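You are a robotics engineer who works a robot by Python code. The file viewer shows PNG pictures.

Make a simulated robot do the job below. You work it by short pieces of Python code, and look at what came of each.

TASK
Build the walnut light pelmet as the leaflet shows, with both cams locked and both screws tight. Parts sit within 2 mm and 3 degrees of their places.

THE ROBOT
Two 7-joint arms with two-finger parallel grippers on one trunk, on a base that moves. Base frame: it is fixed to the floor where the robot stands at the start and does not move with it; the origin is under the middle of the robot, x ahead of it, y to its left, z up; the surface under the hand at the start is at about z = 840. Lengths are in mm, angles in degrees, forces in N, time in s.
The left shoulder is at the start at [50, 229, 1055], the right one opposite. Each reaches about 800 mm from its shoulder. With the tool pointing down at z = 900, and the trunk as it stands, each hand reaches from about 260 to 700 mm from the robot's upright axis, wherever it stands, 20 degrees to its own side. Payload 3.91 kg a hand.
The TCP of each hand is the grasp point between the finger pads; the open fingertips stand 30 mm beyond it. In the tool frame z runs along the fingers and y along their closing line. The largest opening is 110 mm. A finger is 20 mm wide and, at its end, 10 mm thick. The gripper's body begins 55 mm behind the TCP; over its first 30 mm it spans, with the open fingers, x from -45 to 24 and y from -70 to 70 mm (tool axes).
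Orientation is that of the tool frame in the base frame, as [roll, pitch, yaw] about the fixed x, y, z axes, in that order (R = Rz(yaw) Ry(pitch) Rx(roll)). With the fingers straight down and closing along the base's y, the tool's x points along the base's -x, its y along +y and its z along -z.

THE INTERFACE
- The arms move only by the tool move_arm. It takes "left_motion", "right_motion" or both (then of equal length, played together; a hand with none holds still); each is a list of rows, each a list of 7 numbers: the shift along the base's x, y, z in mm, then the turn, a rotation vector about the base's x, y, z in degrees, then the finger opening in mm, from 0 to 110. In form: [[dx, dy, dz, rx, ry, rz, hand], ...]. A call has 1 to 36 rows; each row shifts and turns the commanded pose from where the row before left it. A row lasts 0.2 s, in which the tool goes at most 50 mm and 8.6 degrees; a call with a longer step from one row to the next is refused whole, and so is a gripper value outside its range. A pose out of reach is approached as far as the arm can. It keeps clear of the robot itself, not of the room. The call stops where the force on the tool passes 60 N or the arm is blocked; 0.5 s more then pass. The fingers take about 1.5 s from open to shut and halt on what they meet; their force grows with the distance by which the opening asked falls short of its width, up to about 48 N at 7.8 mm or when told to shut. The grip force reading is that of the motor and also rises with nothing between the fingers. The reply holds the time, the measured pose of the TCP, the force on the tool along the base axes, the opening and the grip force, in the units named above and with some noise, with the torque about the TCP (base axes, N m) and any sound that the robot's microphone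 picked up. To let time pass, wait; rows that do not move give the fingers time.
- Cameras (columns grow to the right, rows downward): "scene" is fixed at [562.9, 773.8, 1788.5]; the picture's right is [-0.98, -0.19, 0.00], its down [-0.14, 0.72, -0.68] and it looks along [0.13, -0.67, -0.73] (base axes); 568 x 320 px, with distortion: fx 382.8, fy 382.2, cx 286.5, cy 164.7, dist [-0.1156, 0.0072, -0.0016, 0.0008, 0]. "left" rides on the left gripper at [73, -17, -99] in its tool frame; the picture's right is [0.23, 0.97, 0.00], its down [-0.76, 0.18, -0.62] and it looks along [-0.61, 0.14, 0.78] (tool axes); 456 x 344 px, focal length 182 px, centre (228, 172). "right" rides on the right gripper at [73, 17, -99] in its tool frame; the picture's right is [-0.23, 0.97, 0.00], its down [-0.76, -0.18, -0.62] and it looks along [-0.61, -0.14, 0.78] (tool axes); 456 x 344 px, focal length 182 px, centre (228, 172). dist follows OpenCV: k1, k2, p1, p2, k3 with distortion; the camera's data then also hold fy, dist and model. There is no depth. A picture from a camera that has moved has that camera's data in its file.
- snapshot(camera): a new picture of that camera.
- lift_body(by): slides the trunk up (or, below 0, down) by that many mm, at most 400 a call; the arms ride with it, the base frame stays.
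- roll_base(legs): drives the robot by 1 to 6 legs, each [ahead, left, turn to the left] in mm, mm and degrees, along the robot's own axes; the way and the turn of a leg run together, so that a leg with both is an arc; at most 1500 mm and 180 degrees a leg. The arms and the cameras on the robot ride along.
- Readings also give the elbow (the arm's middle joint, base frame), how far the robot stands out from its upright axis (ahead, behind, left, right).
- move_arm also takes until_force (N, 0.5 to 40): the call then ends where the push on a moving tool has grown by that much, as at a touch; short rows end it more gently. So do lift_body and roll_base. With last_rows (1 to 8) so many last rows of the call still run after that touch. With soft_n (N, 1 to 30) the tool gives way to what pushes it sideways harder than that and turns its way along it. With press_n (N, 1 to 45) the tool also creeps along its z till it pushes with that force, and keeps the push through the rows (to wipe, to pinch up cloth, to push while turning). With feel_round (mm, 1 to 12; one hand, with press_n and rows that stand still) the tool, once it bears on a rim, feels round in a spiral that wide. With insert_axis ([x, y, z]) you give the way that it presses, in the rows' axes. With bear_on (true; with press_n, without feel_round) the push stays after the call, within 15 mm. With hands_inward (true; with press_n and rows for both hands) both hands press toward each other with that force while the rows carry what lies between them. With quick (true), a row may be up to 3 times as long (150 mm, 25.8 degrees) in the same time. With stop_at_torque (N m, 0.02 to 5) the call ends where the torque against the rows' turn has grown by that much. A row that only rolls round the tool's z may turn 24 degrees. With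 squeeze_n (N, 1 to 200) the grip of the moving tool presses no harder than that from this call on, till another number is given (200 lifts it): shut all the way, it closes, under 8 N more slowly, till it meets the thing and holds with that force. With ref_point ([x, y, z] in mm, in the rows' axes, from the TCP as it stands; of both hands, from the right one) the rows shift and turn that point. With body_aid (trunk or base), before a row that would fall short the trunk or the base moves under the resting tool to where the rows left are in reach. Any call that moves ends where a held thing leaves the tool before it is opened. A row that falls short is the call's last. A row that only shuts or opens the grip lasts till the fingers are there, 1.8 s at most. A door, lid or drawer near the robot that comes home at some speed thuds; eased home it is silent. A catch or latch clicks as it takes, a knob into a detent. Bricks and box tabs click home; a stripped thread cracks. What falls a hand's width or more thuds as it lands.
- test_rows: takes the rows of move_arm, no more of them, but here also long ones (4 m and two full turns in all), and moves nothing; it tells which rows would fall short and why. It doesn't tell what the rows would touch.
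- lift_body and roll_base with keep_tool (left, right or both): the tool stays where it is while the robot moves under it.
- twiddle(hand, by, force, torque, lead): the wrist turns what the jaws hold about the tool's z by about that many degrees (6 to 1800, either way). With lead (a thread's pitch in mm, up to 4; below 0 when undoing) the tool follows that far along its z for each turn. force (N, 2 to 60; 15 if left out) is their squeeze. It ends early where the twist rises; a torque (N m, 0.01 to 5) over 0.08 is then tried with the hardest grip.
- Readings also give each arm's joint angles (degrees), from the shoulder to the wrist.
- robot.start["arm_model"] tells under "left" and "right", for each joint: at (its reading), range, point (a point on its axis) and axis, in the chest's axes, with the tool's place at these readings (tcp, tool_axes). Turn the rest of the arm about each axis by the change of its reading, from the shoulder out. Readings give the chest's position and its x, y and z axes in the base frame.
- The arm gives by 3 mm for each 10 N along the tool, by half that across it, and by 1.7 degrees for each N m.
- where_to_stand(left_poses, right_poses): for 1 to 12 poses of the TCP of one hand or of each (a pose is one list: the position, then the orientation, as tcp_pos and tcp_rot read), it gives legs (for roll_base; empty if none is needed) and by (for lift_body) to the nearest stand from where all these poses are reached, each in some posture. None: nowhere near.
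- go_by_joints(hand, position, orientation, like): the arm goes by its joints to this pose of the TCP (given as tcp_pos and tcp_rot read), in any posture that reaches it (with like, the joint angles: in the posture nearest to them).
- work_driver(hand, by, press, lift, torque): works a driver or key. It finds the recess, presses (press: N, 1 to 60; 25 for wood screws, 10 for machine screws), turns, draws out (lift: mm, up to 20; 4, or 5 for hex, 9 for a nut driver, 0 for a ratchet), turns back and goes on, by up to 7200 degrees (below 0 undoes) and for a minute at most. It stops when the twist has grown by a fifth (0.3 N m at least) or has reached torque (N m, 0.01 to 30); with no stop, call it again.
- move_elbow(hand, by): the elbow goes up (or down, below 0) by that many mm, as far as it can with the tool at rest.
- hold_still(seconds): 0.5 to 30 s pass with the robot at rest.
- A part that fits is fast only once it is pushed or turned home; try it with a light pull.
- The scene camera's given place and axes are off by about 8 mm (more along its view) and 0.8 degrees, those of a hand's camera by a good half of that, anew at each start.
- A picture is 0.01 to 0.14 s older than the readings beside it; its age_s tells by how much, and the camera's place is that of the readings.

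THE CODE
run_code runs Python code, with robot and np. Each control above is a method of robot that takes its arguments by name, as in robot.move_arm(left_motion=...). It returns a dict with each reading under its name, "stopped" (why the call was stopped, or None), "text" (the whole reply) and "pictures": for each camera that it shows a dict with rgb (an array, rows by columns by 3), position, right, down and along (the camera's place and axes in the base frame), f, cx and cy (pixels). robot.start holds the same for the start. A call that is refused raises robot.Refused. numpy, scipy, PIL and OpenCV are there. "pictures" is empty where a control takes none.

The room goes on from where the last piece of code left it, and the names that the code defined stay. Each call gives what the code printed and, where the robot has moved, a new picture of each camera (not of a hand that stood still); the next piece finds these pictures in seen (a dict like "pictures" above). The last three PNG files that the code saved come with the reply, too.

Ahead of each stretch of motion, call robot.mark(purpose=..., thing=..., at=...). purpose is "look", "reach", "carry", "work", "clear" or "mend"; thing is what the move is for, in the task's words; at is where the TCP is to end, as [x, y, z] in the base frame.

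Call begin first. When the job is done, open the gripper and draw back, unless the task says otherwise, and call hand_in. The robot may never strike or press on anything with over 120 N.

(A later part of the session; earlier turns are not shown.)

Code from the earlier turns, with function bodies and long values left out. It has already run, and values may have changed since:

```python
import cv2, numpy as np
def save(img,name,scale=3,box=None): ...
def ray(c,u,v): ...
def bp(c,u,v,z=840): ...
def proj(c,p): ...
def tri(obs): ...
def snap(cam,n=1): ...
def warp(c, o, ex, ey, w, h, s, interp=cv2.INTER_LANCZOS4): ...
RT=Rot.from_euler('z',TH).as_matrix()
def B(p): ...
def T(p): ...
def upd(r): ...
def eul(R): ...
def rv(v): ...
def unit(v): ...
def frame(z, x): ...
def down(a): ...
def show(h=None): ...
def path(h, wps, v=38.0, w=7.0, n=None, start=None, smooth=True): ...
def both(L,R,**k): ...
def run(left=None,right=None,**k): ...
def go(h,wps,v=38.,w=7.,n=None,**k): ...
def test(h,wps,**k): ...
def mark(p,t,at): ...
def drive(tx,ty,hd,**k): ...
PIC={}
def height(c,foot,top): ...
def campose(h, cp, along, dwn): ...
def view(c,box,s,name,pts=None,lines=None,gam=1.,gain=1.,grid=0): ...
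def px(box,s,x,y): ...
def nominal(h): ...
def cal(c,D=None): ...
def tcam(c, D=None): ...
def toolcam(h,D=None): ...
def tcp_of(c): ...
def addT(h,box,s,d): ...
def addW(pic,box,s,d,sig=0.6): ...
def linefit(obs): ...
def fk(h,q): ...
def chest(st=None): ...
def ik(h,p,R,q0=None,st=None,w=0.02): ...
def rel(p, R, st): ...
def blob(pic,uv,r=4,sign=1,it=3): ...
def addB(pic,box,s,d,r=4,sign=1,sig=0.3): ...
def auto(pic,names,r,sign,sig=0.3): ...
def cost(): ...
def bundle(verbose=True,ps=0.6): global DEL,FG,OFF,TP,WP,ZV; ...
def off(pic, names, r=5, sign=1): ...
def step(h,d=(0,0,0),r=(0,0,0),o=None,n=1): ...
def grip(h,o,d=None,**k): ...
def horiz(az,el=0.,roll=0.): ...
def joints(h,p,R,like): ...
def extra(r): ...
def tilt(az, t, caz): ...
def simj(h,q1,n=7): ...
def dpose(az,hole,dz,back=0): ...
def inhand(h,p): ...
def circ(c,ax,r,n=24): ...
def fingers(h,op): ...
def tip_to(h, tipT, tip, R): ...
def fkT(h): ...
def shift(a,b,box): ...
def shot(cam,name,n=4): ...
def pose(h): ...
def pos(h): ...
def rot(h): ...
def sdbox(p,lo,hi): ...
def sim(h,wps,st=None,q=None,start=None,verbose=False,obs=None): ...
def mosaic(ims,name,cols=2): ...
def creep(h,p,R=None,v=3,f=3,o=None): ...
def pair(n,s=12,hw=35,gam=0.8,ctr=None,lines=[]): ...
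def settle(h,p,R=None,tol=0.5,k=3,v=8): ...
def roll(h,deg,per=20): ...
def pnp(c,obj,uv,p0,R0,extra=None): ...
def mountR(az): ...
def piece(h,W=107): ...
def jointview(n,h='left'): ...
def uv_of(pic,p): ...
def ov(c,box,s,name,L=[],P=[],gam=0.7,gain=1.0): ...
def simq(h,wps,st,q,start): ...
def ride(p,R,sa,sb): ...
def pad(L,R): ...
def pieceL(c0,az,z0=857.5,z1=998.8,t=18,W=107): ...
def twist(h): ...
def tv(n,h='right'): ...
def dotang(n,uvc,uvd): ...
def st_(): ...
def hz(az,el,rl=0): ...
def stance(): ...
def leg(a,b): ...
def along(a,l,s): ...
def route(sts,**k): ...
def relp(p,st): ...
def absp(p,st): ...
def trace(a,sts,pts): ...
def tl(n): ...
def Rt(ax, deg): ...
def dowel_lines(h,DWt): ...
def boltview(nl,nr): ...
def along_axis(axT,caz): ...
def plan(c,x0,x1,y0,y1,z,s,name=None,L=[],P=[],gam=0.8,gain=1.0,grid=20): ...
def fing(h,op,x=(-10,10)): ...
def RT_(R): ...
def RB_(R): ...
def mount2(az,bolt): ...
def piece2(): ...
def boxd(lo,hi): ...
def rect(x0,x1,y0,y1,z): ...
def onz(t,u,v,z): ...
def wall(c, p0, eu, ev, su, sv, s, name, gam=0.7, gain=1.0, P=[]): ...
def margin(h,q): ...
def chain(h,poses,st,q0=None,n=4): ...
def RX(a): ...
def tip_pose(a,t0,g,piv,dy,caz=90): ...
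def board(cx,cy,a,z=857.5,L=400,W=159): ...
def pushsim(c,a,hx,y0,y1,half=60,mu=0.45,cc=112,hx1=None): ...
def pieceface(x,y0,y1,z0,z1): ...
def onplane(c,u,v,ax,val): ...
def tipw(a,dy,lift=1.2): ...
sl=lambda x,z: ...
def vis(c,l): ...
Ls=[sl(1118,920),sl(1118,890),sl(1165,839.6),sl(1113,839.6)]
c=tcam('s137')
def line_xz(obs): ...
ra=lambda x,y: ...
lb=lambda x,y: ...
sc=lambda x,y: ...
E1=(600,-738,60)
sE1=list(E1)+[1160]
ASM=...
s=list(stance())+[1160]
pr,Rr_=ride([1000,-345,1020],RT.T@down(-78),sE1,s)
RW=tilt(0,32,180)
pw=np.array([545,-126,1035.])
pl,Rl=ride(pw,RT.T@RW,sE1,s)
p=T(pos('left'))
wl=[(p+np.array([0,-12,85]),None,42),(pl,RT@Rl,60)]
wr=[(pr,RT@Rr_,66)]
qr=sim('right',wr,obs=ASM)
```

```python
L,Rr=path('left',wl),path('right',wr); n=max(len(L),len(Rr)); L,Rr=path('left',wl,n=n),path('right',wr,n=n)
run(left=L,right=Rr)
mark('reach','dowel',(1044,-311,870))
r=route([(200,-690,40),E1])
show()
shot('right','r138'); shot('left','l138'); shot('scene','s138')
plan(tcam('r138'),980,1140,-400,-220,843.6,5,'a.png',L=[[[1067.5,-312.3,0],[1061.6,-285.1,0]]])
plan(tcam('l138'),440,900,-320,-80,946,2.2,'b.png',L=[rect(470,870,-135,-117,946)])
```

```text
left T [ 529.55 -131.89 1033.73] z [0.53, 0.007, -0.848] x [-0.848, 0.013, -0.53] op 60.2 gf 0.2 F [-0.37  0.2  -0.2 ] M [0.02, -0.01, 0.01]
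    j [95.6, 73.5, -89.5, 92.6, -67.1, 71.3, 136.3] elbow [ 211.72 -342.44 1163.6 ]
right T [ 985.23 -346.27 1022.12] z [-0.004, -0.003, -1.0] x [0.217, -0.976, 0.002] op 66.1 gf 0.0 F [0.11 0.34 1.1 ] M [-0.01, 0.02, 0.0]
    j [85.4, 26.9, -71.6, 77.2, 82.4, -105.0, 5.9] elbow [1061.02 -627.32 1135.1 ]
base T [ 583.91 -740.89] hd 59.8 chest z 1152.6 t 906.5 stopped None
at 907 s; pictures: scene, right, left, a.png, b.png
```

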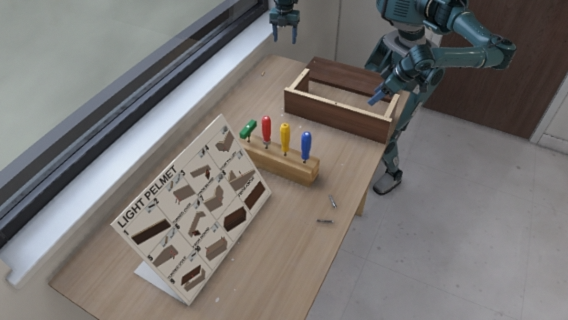

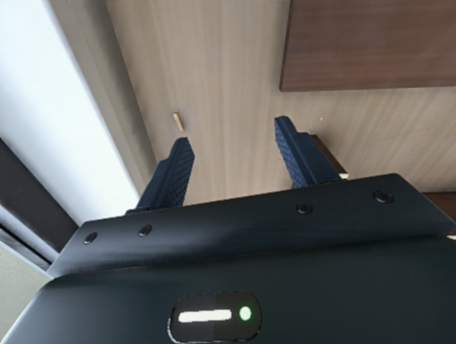

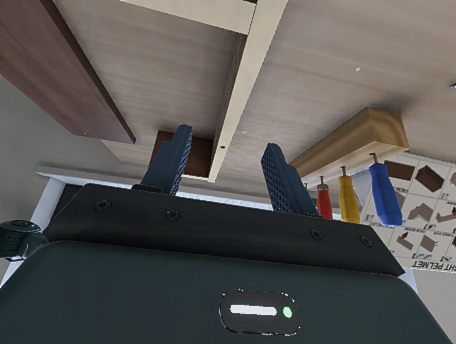

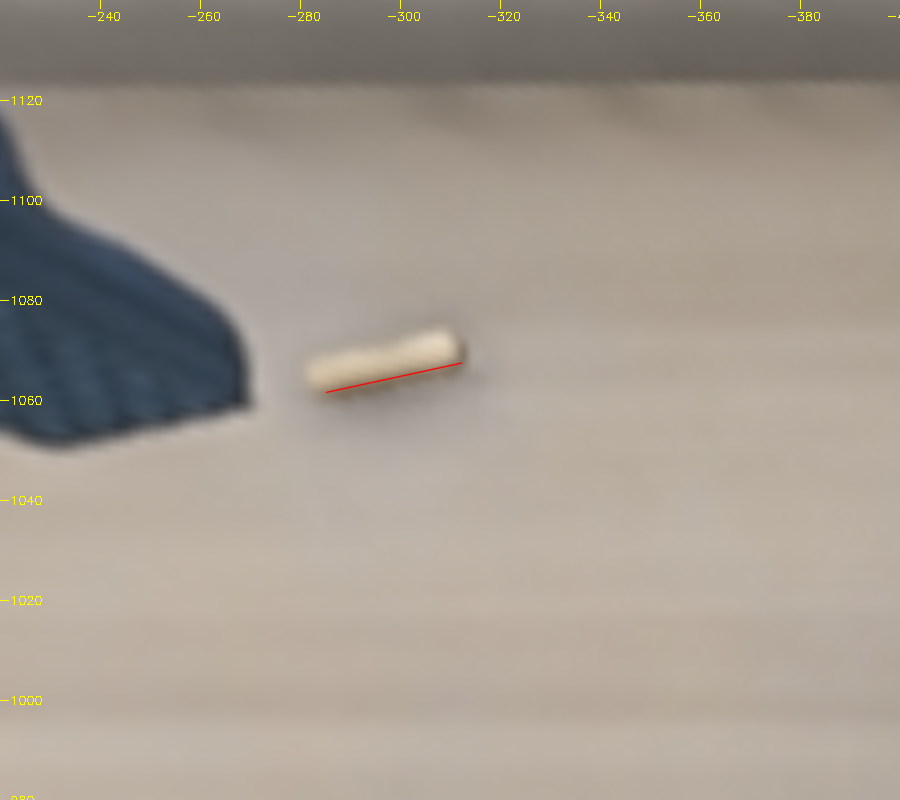

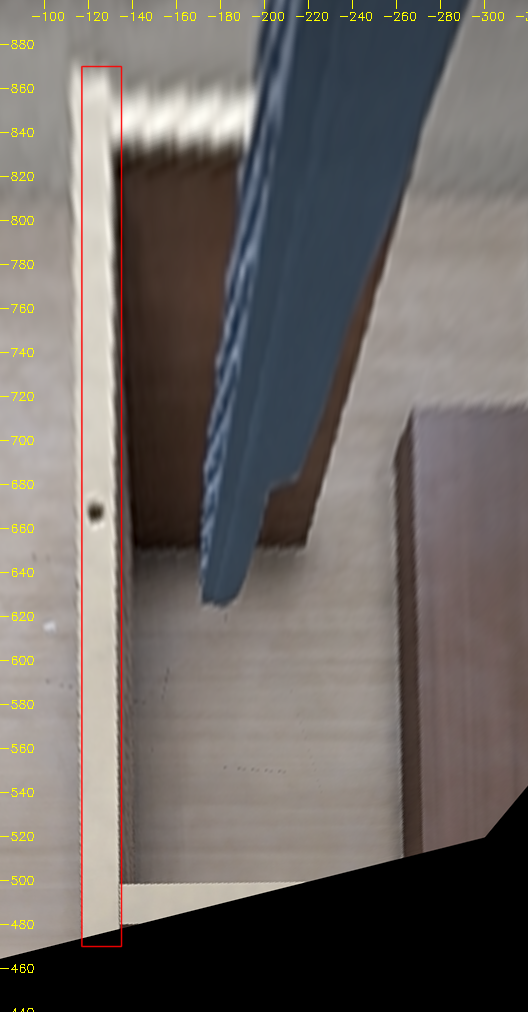

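```python
c=tcam('r138')
ov(c,(20,0,220,220),4.5,'a.png',L=[vis(c,sl(1128,927)),vis(c,sl(1125,900)),vis(c,sl(1125,839.6))])
```

```text
at 907 s; pictures: a.png
```

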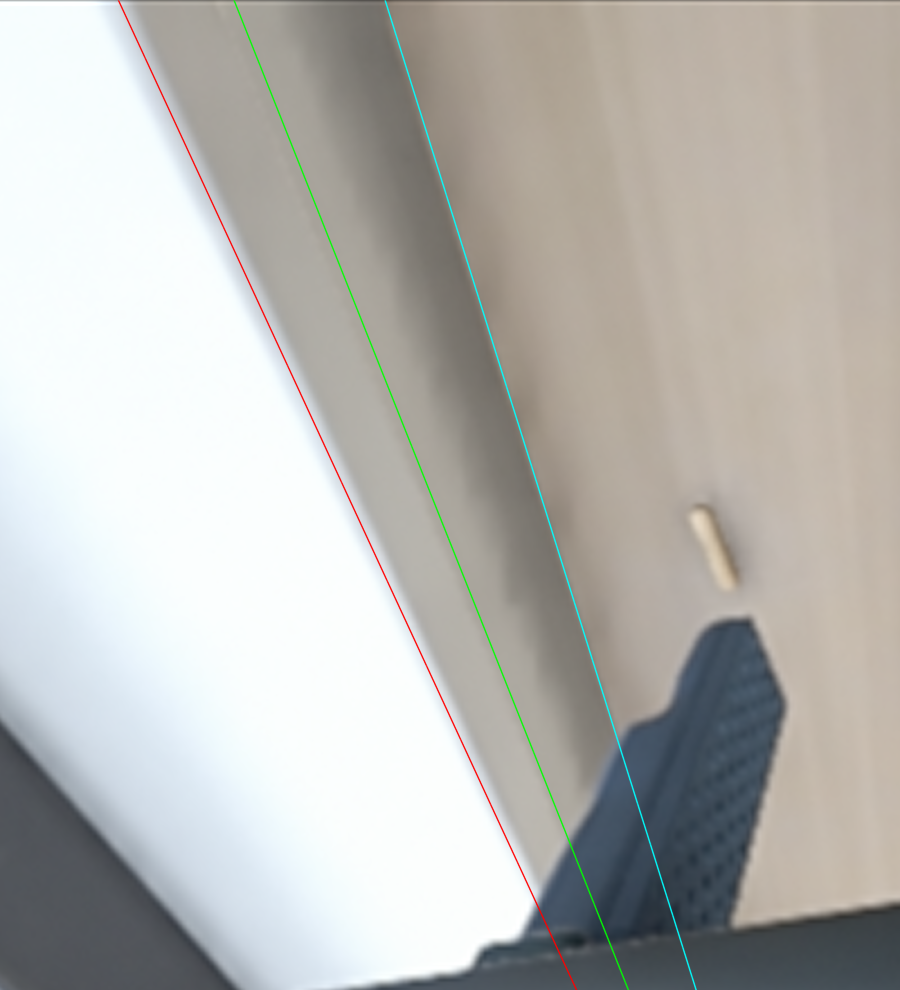

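```python
dc=np.array([1067.3,-296.9,0]); du=np.array([0.201,-0.9796,0]); dn=np.array([-0.9796,-0.201,0])
pd=dc+7*du+20*dn; RDW=down(-78.4)
go('right',[((1035,-316,940),RDW,64),((pd[0],pd[1],886),RDW,62)],v=28)
show('right')
shot('right','r139')
t=tv('r139')
ov(t,(150,70,270,170),8,'a.png')
plan(tcam('r139'),1020,1110,-345,-255,843.6,9,'b.png',L=[[dc+15*du,dc-15*du]],P=[PIC['r139']['tcp']],grid=10)
```

```text
right T [1049.23 -308.15  886.  ] z [-0.006, 0.001, -1.0] x [0.201, -0.98, -0.002] op 62.8 gf 0.0 F [-0.41 -0.74  0.7 ] M [-0.01, -0.01, 0.03]
    j [75.5, 20.8, -74.9, 53.1, 73.6, -89.5, -11.3] elbow [1033.77 -607.89 1081.1 ]
base T [ 584.01 -740.87] hd 59.8 chest z 1152.6 t 909.3 stopped None
at 909 s; pictures: scene, right, a.png, b.png
```

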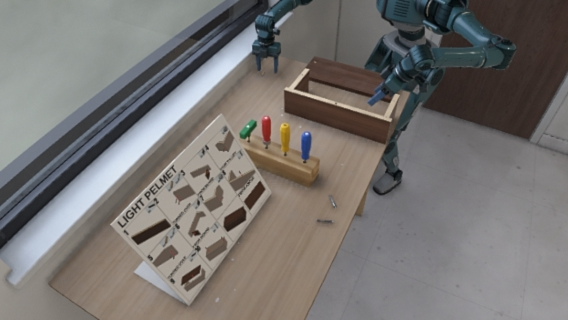

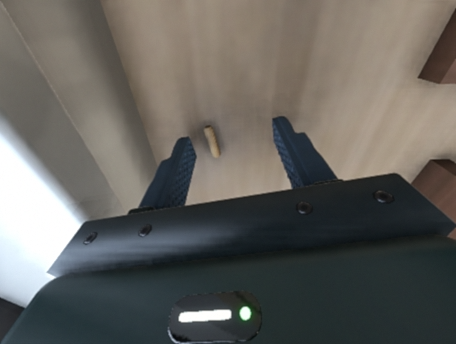

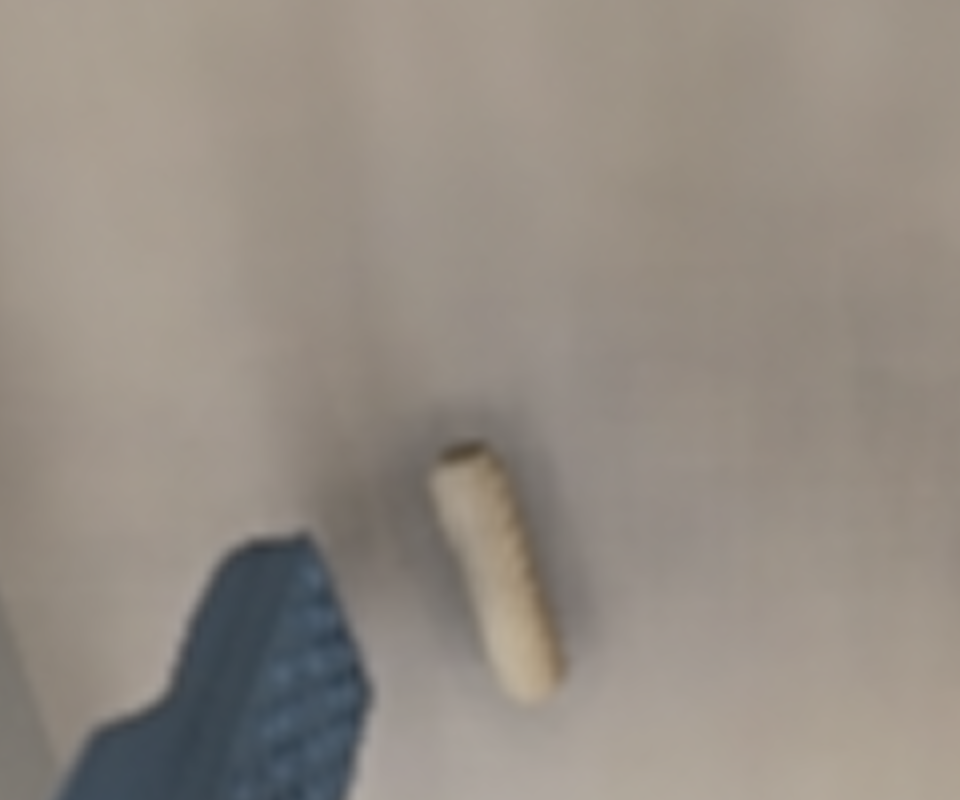

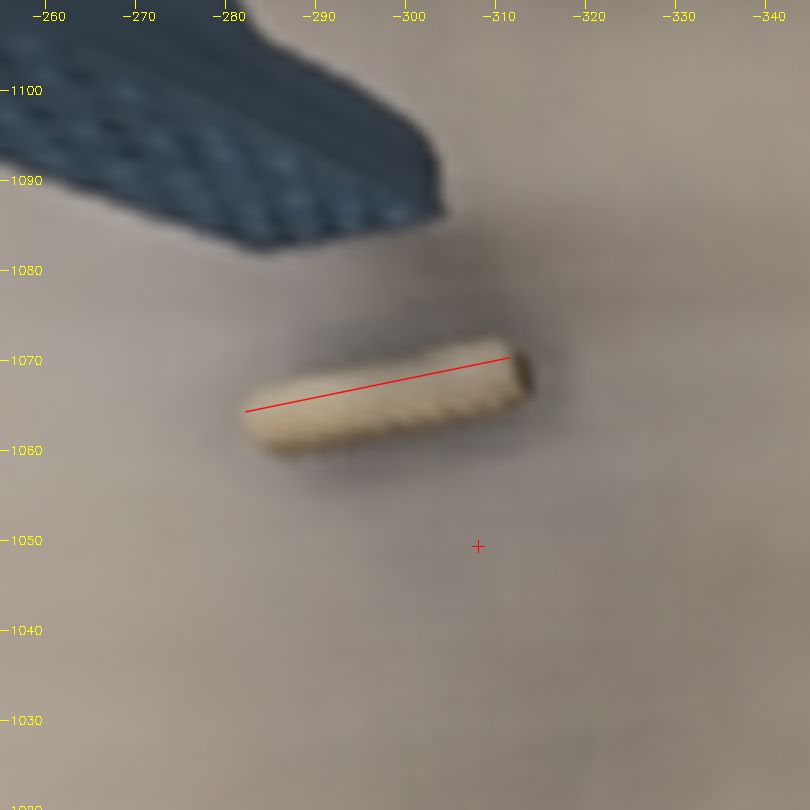

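```python
p=T(pos('right'))
r=go('right',[((p[0],p[1],868.5),None,56)],v=3,until_force=3)
show('right')
run(right=[[0,0,0.8,0,0,0,50]]+[[0,0,0,0,0,0,o] for o in (44,38,32,26,20,15)])
show('right')
shot('right','r140')
plan(tcam('r140'),1010,1090,-345,-265,843.6,10,'b.png',P=[PIC['r140']['tcp']],grid=10)
```

```text
right T [1048.43 -307.6   870.25] z [-0.002, 0.001, -1.0] x [0.2, -0.98, -0.001] op 57.4 gf 0.4 F [1.74 0.82 1.3 ] M [0.01, -0.1, 0.01]
    j [74.1, 20.1, -75.1, 51.9, 72.8, -88.0, -11.6] elbow [1030.12 -608.96 1075.  ]
base T [ 584.01 -740.87] hd 59.8 chest z 1152.7 t 911.1 stopped None
right T [1047.35 -307.33  870.49] z [0.001, -0.0, -1.0] x [0.2, -0.98, 0.0] op 15.3 gf 0.1 F [0.08 0.44 2.8 ] M [-0.03, 0.02, 0.0]
    j [74.1, 20.1, -75.2, 52.2, 72.6, -87.9, -11.4] elbow [1030.12 -608.96 1075.  ]
base T [ 584.01 -740.87] hd 59.8 chest z 1152.6 t 914.1 stopped None
at 914 s; pictures: scene, right, b.png
```

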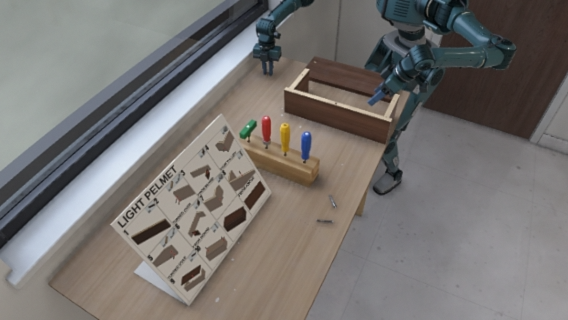

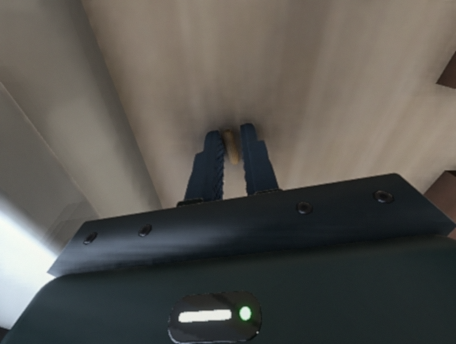

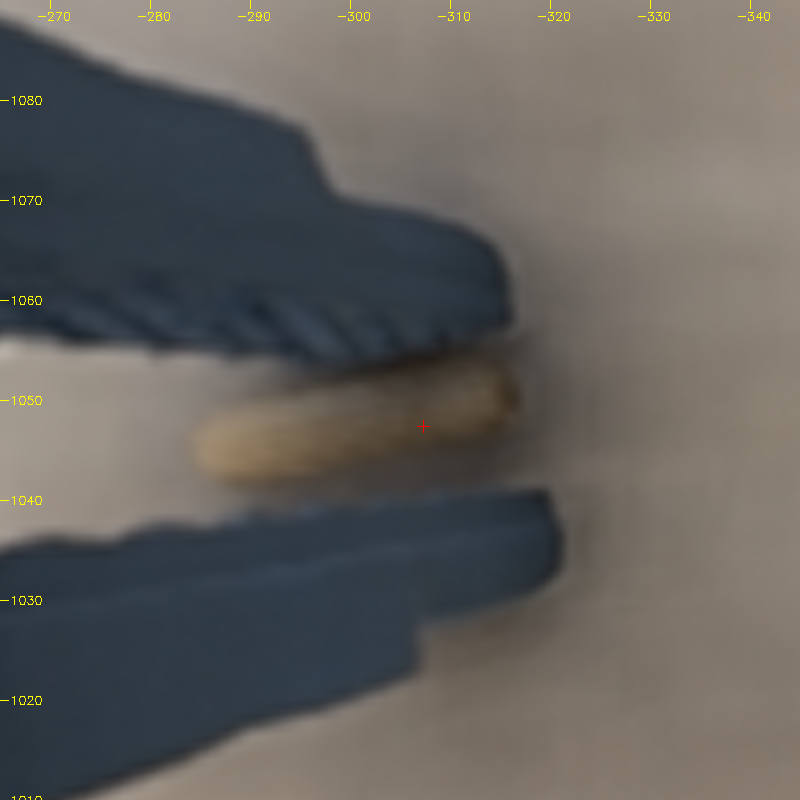

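```python
run(right=[list(B(du*3.0+np.array([0,0,0.3])))+[0,0,0,15]]+[[0,0,0,0,0,0,15]])
grip('right',0,squeeze_n=200)
show('right')
mark('carry','dowel',(668,-150,975))
p=T(pos('right'))
go('right',[(p+np.array([-3,0,15]),None,0),(p+np.array([-25,-5,60]),None,0)],v=22)
show('right')
shot('right','r141')
t=tv('r141')
ov(t,(205,110,265,180),12,'a.png',L=[circ([5.3,0,26.3],[1,0,0],4),circ([-24.7,0,26.3],[1,0,0],4)])
```

```text
right T [1048.79 -310.15  869.44] z [-0.001, 0.001, -1.0] x [0.2, -0.98, -0.002] op 6.4 gf 47.8 F [-1.21 -0.14  0.9 ] M [-0.0, 0.01, 0.02]
    j [74.0, 20.7, -75.1, 52.9, 72.6, -88.0, -11.3] elbow [1031.49 -610.43 1078.  ]
base T [ 584.01 -740.87] hd 59.8 chest z 1152.6 t 915.5 stopped None
right T [1023.94 -316.45  929.83] z [0.003, 0.001, -1.0] x [0.201, -0.98, -0.001] op 6.4 gf 47.7 F [-0.47  0.18 -0.5 ] M [-0.06, 0.0, -0.02]
    j [78.6, 23.2, -74.8, 62.8, 75.7, -94.5, -4.1] elbow [1044.79 -616.02 1101.9 ]
base T [ 584.01 -740.87] hd 59.8 chest z 1153.3 t 916.9 stopped None
at 917 s; pictures: scene, right, a.png
```

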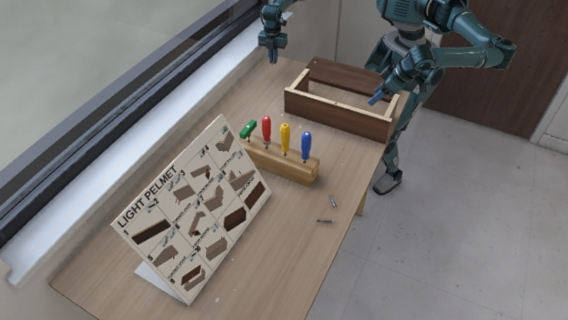

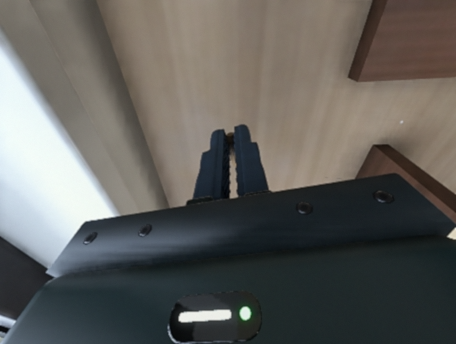

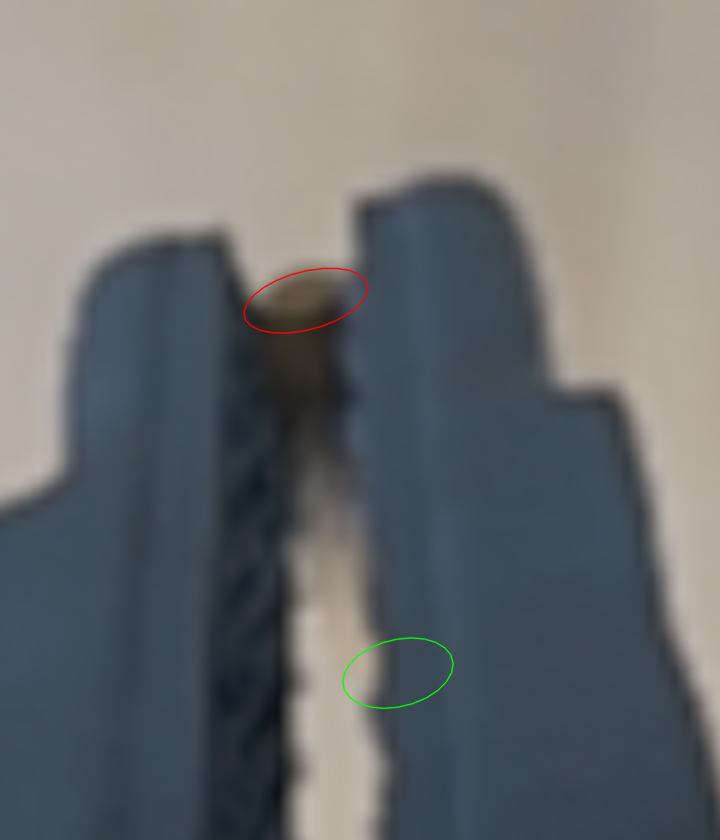

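```python
cl=tcam('l138'); o=ov(cl,(205,130,245,165),20,'a.png',P=[[668,-123.5,946]])
H3=np.array([668,-123.5,946]); HD=horiz(96)
tipT=np.array([-24.7,0,26.3])
ph=H3+np.array([0,0,14])-T(HD@tipT); print(ph)
wr=[((960,-340,1000),hz(96,80,140),0),((860,-310,1050),hz(96,55,90),0),((750,-230,1040),hz(96,25,40),0),(ph+np.array([4,-10,14]),hz(96,4,5),0),(ph,HD,0)]
q=sim('right',wr,obs=ASM,verbose=True)
print(robot.test_rows(right_motion=path('right',wr,w=7.5)[:36])['text'], len(path('right',wr,w=7.5)))
```

```text
[ 670.75 -149.66  984.7 ]
0 [1008.   -322.32  947.33] [ 79.29  25.7  -74.25  70.26  76.16 -94.56  -7.99] 0.0 [1050.98 -626.55 1105.19]
1 [ 992.05 -328.19  964.82] [ 80.    27.72 -73.54  76.88  76.82 -94.5  -12.17] 0.0 [1057.91 -634.83 1109.68]
2 [ 976.11 -334.07  982.32] [ 80.78  29.33 -72.68  82.57  77.69 -94.35 -16.8 ] 0.0 [1063.25 -641.47 1114.4 ]
3 [ 960.17 -339.94  999.82] [ 81.62  30.57 -71.66  87.48  78.78 -94.14 -21.8 ] 0.0 [1067.33 -646.67 1119.21]
4 [ 944.12 -335.23 1007.94] [ 82.1   30.46 -71.88  91.36  76.65 -91.93 -25.83] 0.0 [1067.1  -645.88 1121.39]
5 [ 928.06 -330.42 1015.97] [ 82.53  30.25 -72.11  94.83  74.5  -89.54 -30.09] 0.0 [1066.61 -644.75 1123.35]
6 [ 912.01 -325.6  1024.  ] [ 82.93  29.99 -72.34  97.9   72.4  -86.98 -34.62] 0.0 [1065.91 -643.38 1125.09]
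7 [ 895.95 -320.79 1032.02] [ 83.27  29.68 -72.55 100.57  70.41 -84.22 -39.43] 0.0 [1065.03 -641.81 1126.58]
8 [ 879.9  -315.97 1040.05] [ 83.55  29.31 -72.75 102.82  68.57 -81.27 -44.57] 0.0 [1063.99 -640.06 1127.8 ]
9 [ 863.85 -311.15 1048.08] [ 83.78  28.9  -72.93 104.64  66.96 -78.12 -50.07] 0.0 [1062.76 -638.11 1128.76]
10 [ 847.1  -300.62 1048.83] [ 84.04  27.12 -74.82 105.81  61.84 -75.26 -53.38] 0.0 [1057.09 -630.06 1128.96]
11 [ 830.13 -288.28 1047.28] [ 84.2   24.9  -77.33 106.44  55.44 -72.46 -56.  ] 0.0 [1049.65 -620.37 1128.43]
12 [ 813.17 -275.94 1045.74] [ 84.26  22.68 -79.92 106.56  48.95 -69.46 -58.69] 0.0 [1041.84 -611.03 1127.45]
13 [ 796.2 -263.6 1044.2] [ 84.24  20.47 -82.52 106.14  42.45 -66.22 -61.46] 0.0 [1033.69 -602.11 1126.03]
14 [ 779.24 -251.26 1042.66] [ 84.13  18.27 -85.11 105.15  35.98 -62.68 -64.26] 0.0 [1025.24 -593.6  1124.23]
15 [ 762.27 -238.92 1041.12] [ 83.94  16.07 -87.6  103.58  29.58 -58.78 -67.08] 0.0 [1016.49 -585.51 1122.13]
16 [ 745.43 -225.73 1037.49] [ 83.52  13.37 -90.19 101.17  22.41 -55.54 -69.25] 0.0 [1005.25 -576.12 1118.69]
17 [ 728.92 -210.3  1028.43] [ 82.4    9.34 -93.15  97.34  13.19 -54.67 -70.03] 0.0 [ 987.57 -563.51 1111.32]
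18 [ 712.42 -194.87 1019.37] [ 81.21   5.28 -96.1   92.63   4.21 -53.41 -70.66] 0.0 [ 968.82 -552.28 1103.78]
19 [ 695.91 -179.44 1010.31] [ 79.97   1.15 -99.01  86.98  -4.63 -51.76 -70.91] 0.0 [ 948.84 -542.38 1096.2 ]
20 [ 679.4  -164.01 1001.25] [  78.67   -3.13 -101.91   80.32  -13.49  -49.77  -70.51] 0.0 [ 927.31 -533.79 1088.66]
21 [ 670.75 -149.66  984.7 ] [  76.08   -7.17 -105.3    72.18  -24.87  -48.71  -67.35] 0.0 [ 905.44 -528.83 1074.75]
right end q [  76.08   -7.17 -105.3    72.18  -24.87  -48.71  -67.35] el [ 905.44 -528.83 1074.75] err 0 near: {}
every row is in reach 28
at 917 s; pictures: scene, a.png
```

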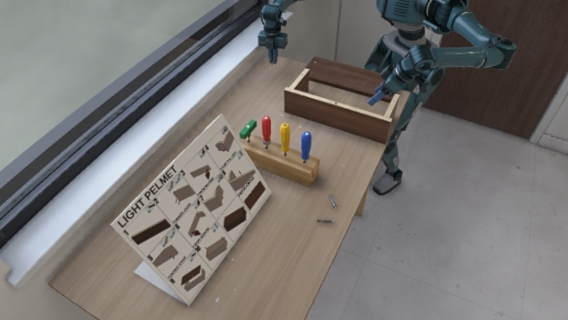

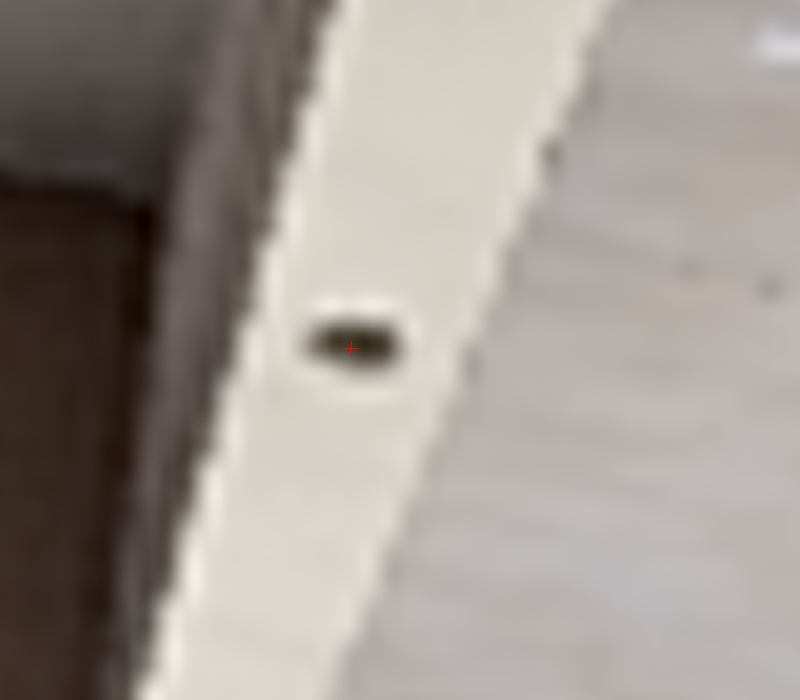

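```python
pa=H3+np.array([0,0,46])-T(HD[:,2])*100
wr=[((960,-340,1000),hz(96,80,140),0),((860,-320,1050),hz(96,55,90),0),((755,-275,1035),hz(96,25,40),0),(pa,HD,0)]
go('right',wr,w=7.5)
show('right')
shot('right','r142'); shot('left','l142')
c=tcam('r142'); P=PIC['r142']
ov(c,(195,90,275,160),11,'a.png',P=[H3],L=[[H3+np.array([-60,0,0]),H3+np.array([60,0,0])]])
dl=lambda P,a=5.3,b=-24.7,z=26.3:[circ(P['tcp']+P['R']@np.array([x,0,z]),P['R'][:,0],4) for x in (a,b)]
ov(tcam('l142'),(130,110,250,190),8,'b.png',L=dl(P),P=[H3])
```

```text
right T [ 677.47 -222.38  991.63] z [-0.102, 0.995, 0.007] x [-0.002, -0.007, 1.0] op 6.4 gf 48.1 F [ 0.14  1.29 -1.1 ] M [-0.02, 0.0, 0.0]
    j [78.2, 1.4, -107.7, 93.9, -23.2, -61.8, -70.9] elbow [ 950.97 -542.81 1081.9 ]
base T [ 584.01 -740.87] hd 59.8 chest z 1150.4 t 923.0 stopped None
at 923 s; pictures: scene, right, a.png, b.png
```

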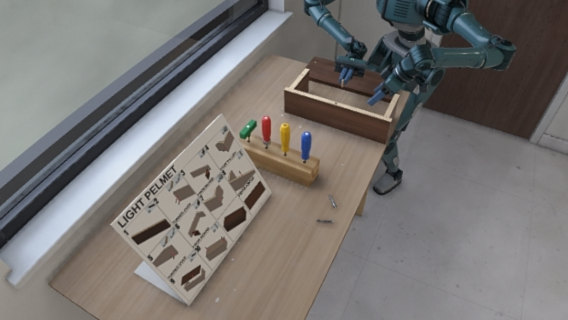

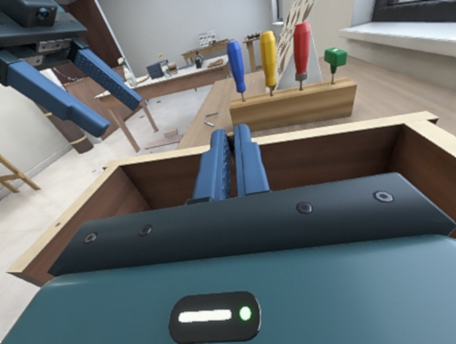

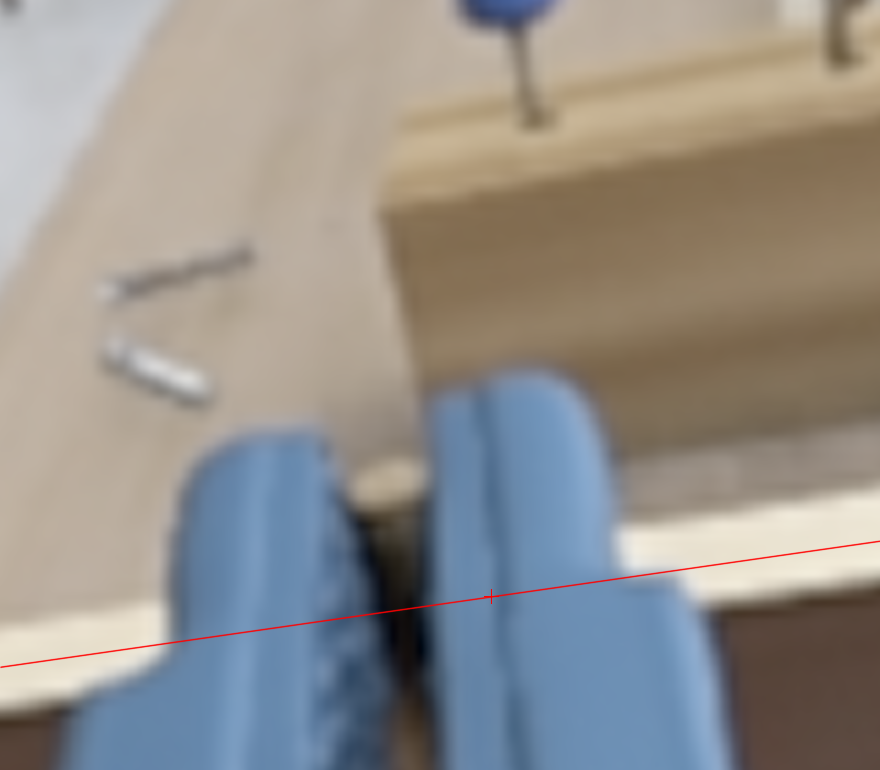

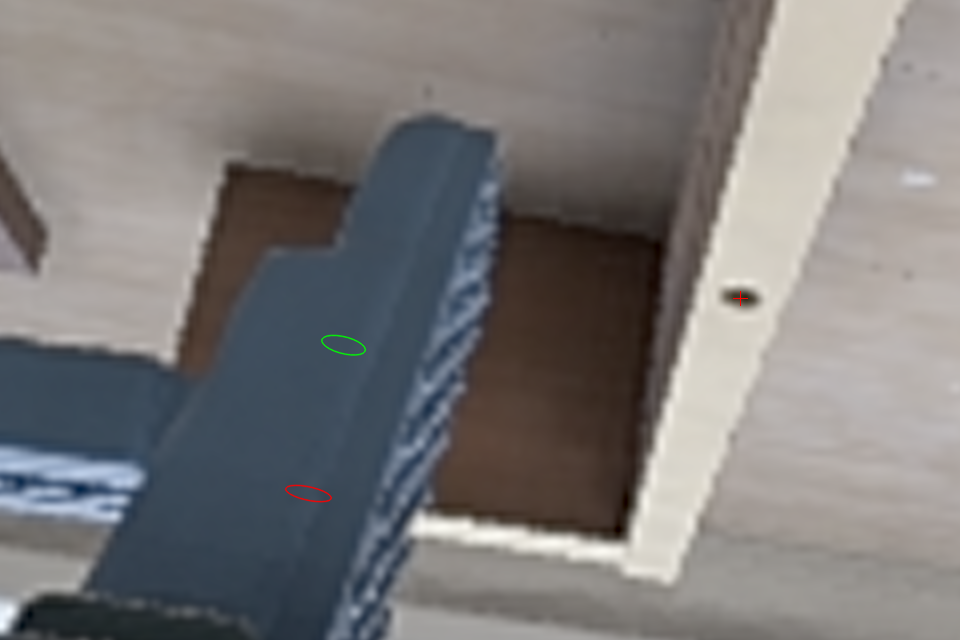

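```python
c=tcam('r142')
ov(c,(90,145,150,185),14,'a.png',L=[rect(470,870,-132.5,-114.5,946),rect(481,499,-275,-132.5,946),rect(841,859,-275,-132.5,946)])
ov(c,(390,100,450,140),14,'b.png',L=[rect(470,870,-132.5,-114.5,946),rect(481,499,-275,-132.5,946),rect(841,859,-275,-132.5,946)])
plan(c,450,890,-290,-90,946,2.3,'c.png',L=[rect(470,870,-132.5,-114.5,946),rect(481,499,-275,-132.5,946),rect(841,859,-275,-132.5,946)])
```

```text
at 923 s; pictures: a.png, b.png, c.png
```

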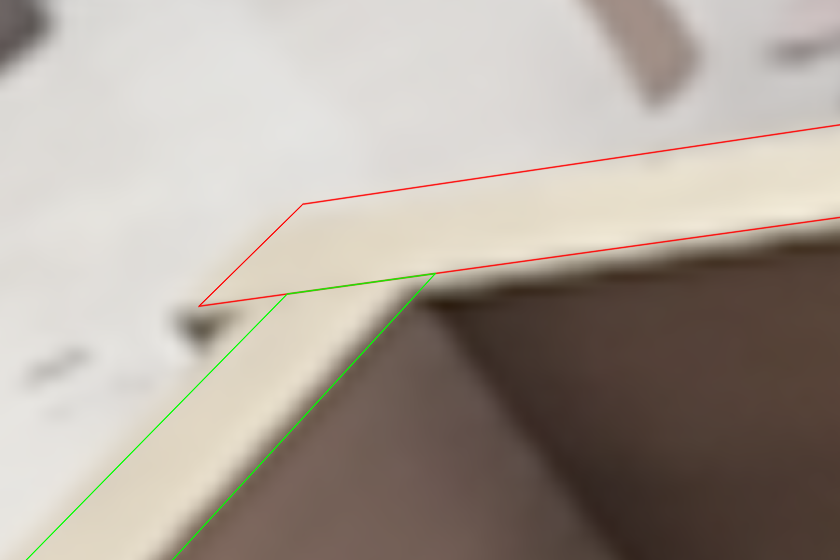

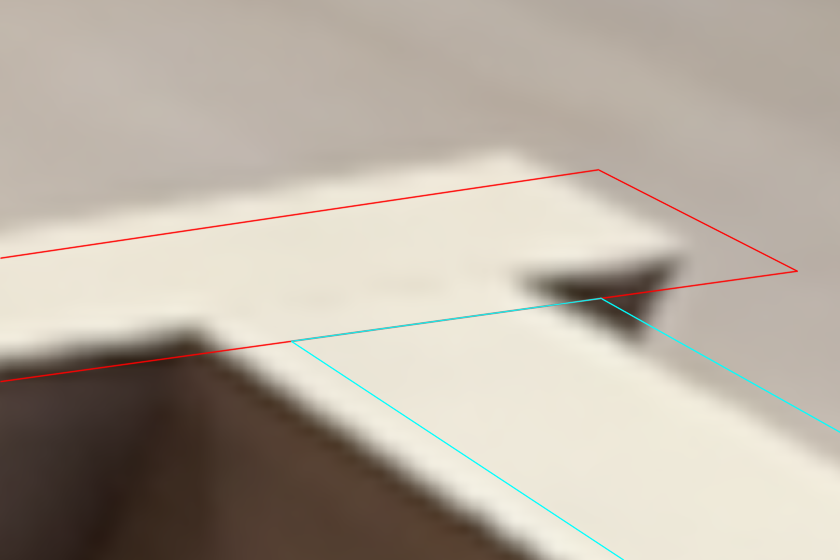

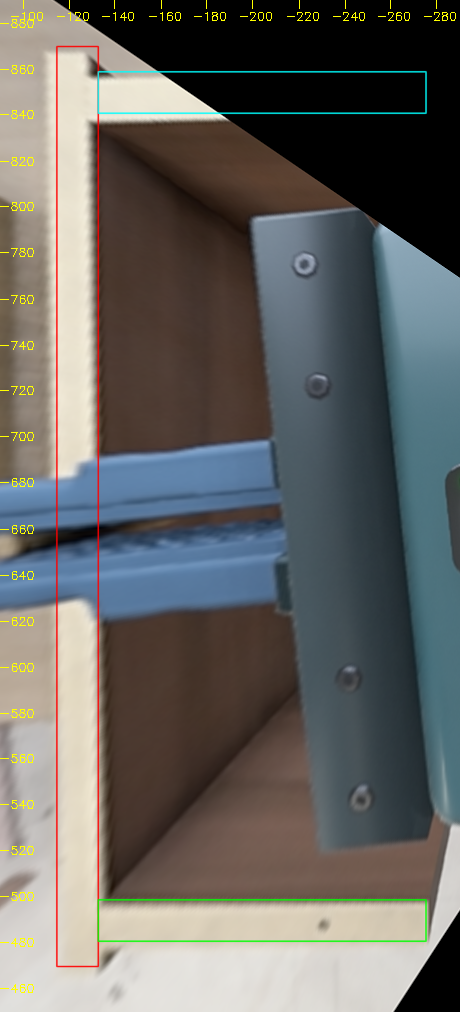

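```python
H3=np.array([667.8,-123.1,946])
ph=H3+np.array([0,0,6])-T(HD@tipT); print(ph)
go('right',[(ph+np.array([1,-8,8]),HD,0),(ph,HD,0)],v=20)
show('right')
shot('right','r143'); shot('left','l143',n=8); shot('scene','s143',n=8)
P=PIC['r143']
ov(tcam('l143'),(200,130,245,175),20,'b.png',L=dl(P),P=[H3])
u,v=proj(tcam('s143'),H3); ov(tcam('s143'),(int(u)-15,int(v)-20,int(u)+15,int(v)+8),28,'c.png',L=dl(P),P=[H3])
plan(tcam('r143'),450,890,-290,-90,946,2.3,'a.png',L=[board(667.8,-123.1,0.95,946,400,18)])
```

```text
[ 670.55 -149.26  976.7 ]
right T [ 672.61 -150.68  977.4 ] z [-0.103, 0.995, -0.005] x [0.004, 0.005, 1.0] op 6.4 gf 47.9 F [ 0.58  1.21 -0.1 ] M [0.01, 0.02, -0.03]
    j [76.3, -7.6, -107.1, 71.8, -24.9, -49.3, -65.3] elbow [ 905.94 -526.7  1074.4 ]
base T [ 584.01 -740.87] hd 59.8 chest z 1153.3 t 924.5 stopped None
at 924 s; pictures: scene, right, b.png, c.png, a.png
```

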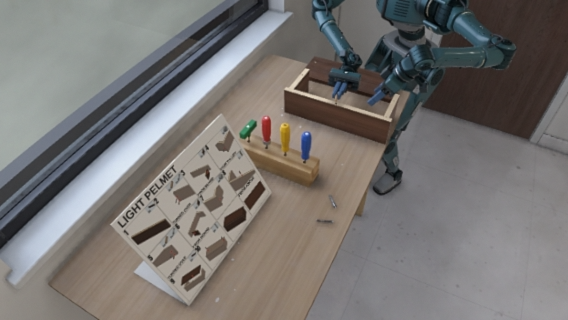

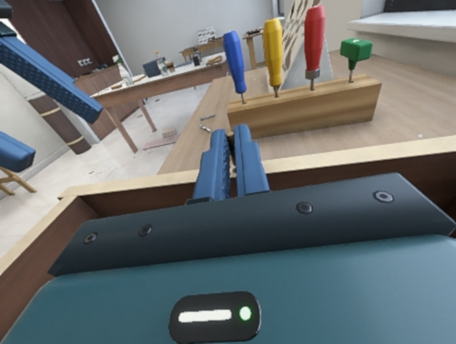

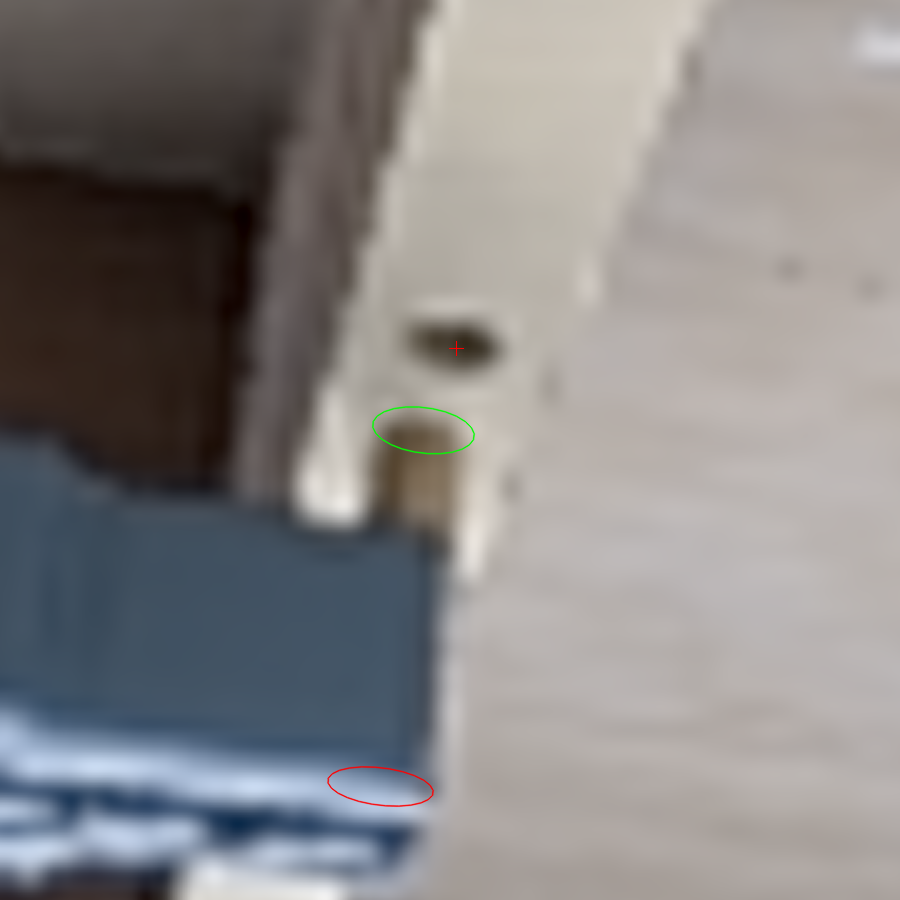

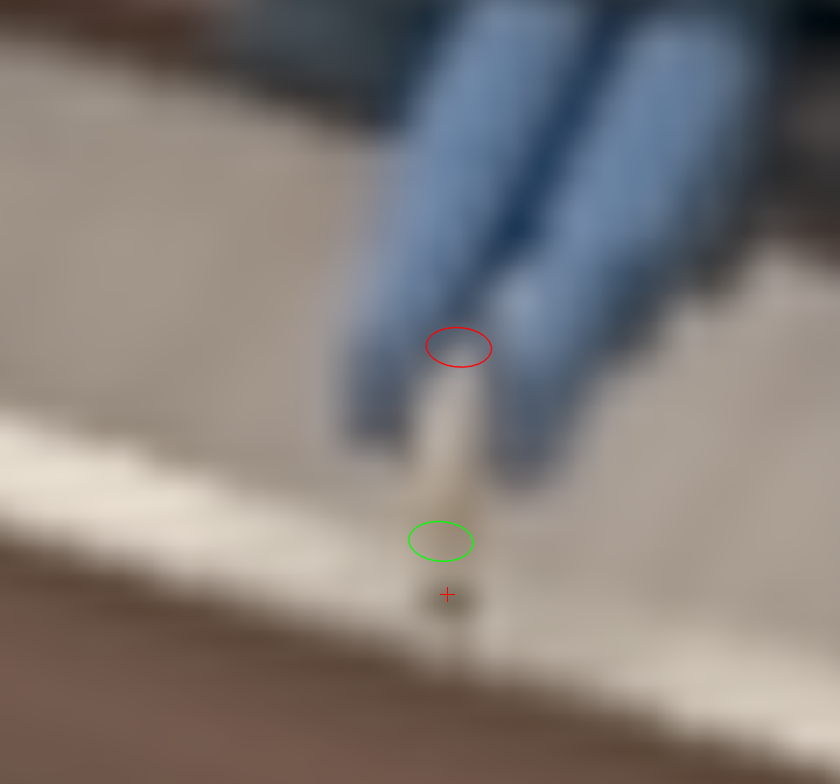

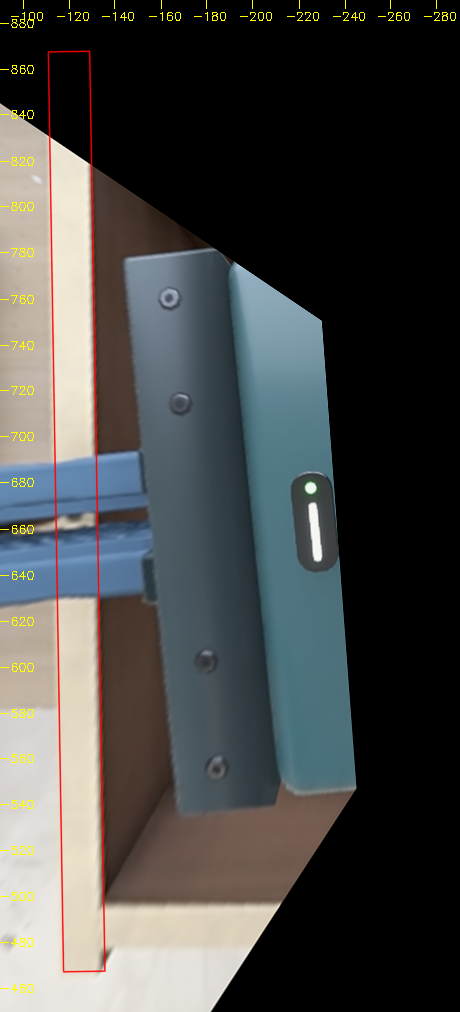

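```python
mark('work','dowel',ph-np.array([0,0,18]))
run(right=[list(B(np.array([-1.0,0.9,-1.5])))+[0,0,0,0],list(B(np.array([-0.8,0.7,-1.5])))+[0,0,0,0],[0,0,0,0,0,0,0]])
show('right')
shot('left','l144',n=8); shot('right','r144',n=2)
ov(tcam('l144'),(200,130,245,175),20,'b.png',L=dl(PIC['r144']),P=[H3])
```

```text
right T [ 669.84 -148.1   975.6 ] z [-0.102, 0.995, -0.005] x [0.007, 0.005, 1.0] op 6.4 gf 48.1 F [ 0.06  0.85 -0.6 ] M [0.0, -0.01, 0.01]
    j [76.0, -8.1, -107.2, 70.9, -25.2, -49.1, -65.1] elbow [ 904.09 -528.91 1071.9 ]
base T [ 584.01 -740.87] hd 59.8 chest z 1153.3 t 925.3 stopped None
at 925 s; pictures: scene, right, b.png
```

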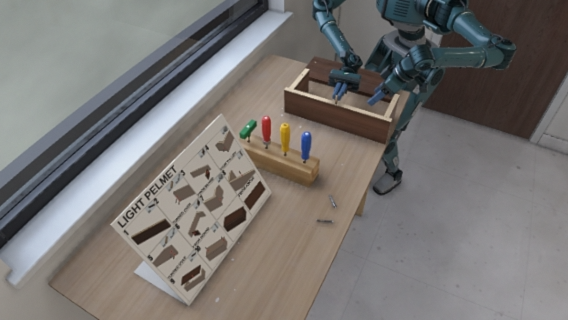

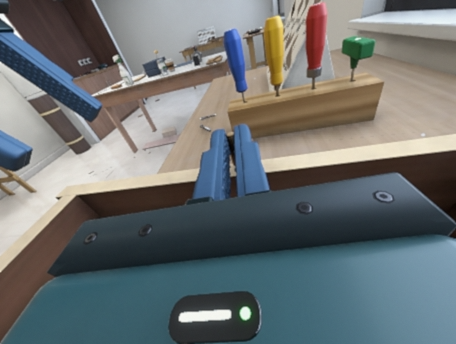

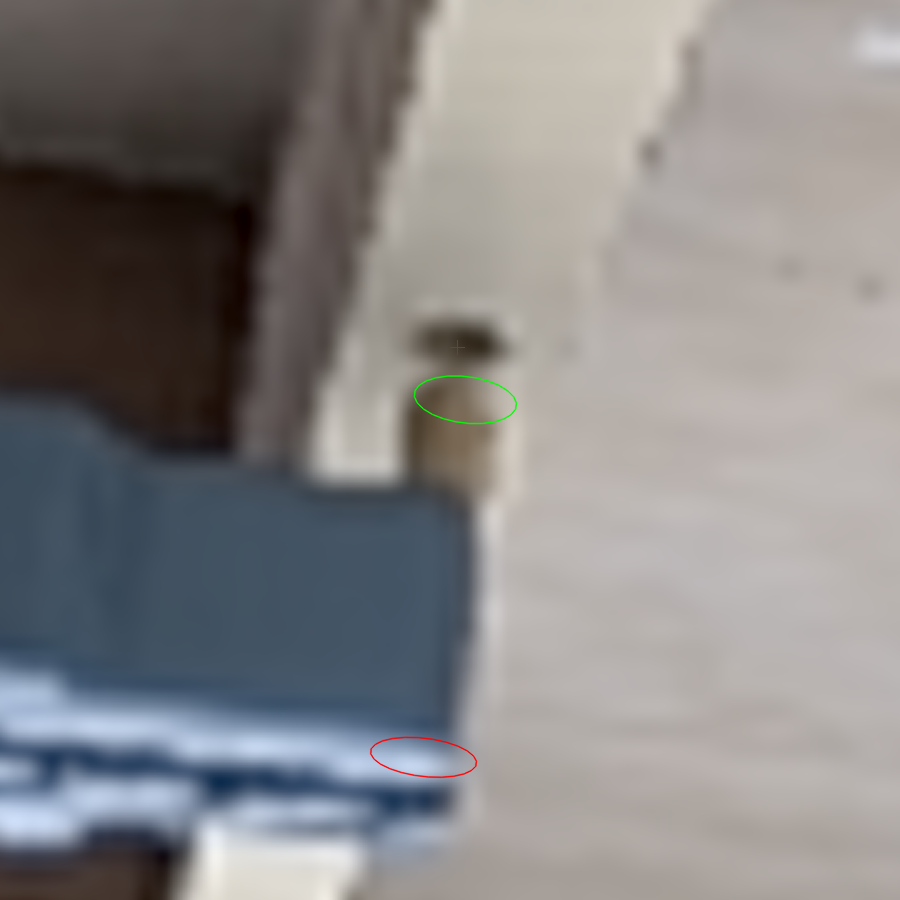

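```python
r=run(right=[[0,0,-1.5,0,0,0,0]]*9,until_force=7)
show('right')
shot('left','l145',n=8); shot('right','r145',n=2)
ov(tcam('l145'),(200,130,245,175),20,'b.png',L=dl(PIC['r145']),P=[H3])
```

```text
STOP stopped in row 9 (right hand): the force on the tool changed by as much as was asked; the commanded pose now lies on the row's line, as far along as the tool got
right T [ 669.7 -148.   965.4] z [-0.102, 0.995, -0.004] x [0.004, 0.005, 1.0] op 6.4 gf 48.2 F [ 1.09 -2.29 -1.6 ] M [0.03, -0.12, -0.01]
    j [74.7, -8.5, -107.5, 69.6, -26.7, -48.9, -64.3] elbow [ 899.5  -527.13 1065.7 ]
base T [ 584.01 -740.87] hd 59.8 chest z 1153.1 t 927.7 stopped stopped in row 9 (right hand): the force on the tool changed by as much as was asked; the commanded pose now lies on the row's line, as far along as the tool got
at 928 s; pictures: scene, right, b.png
```

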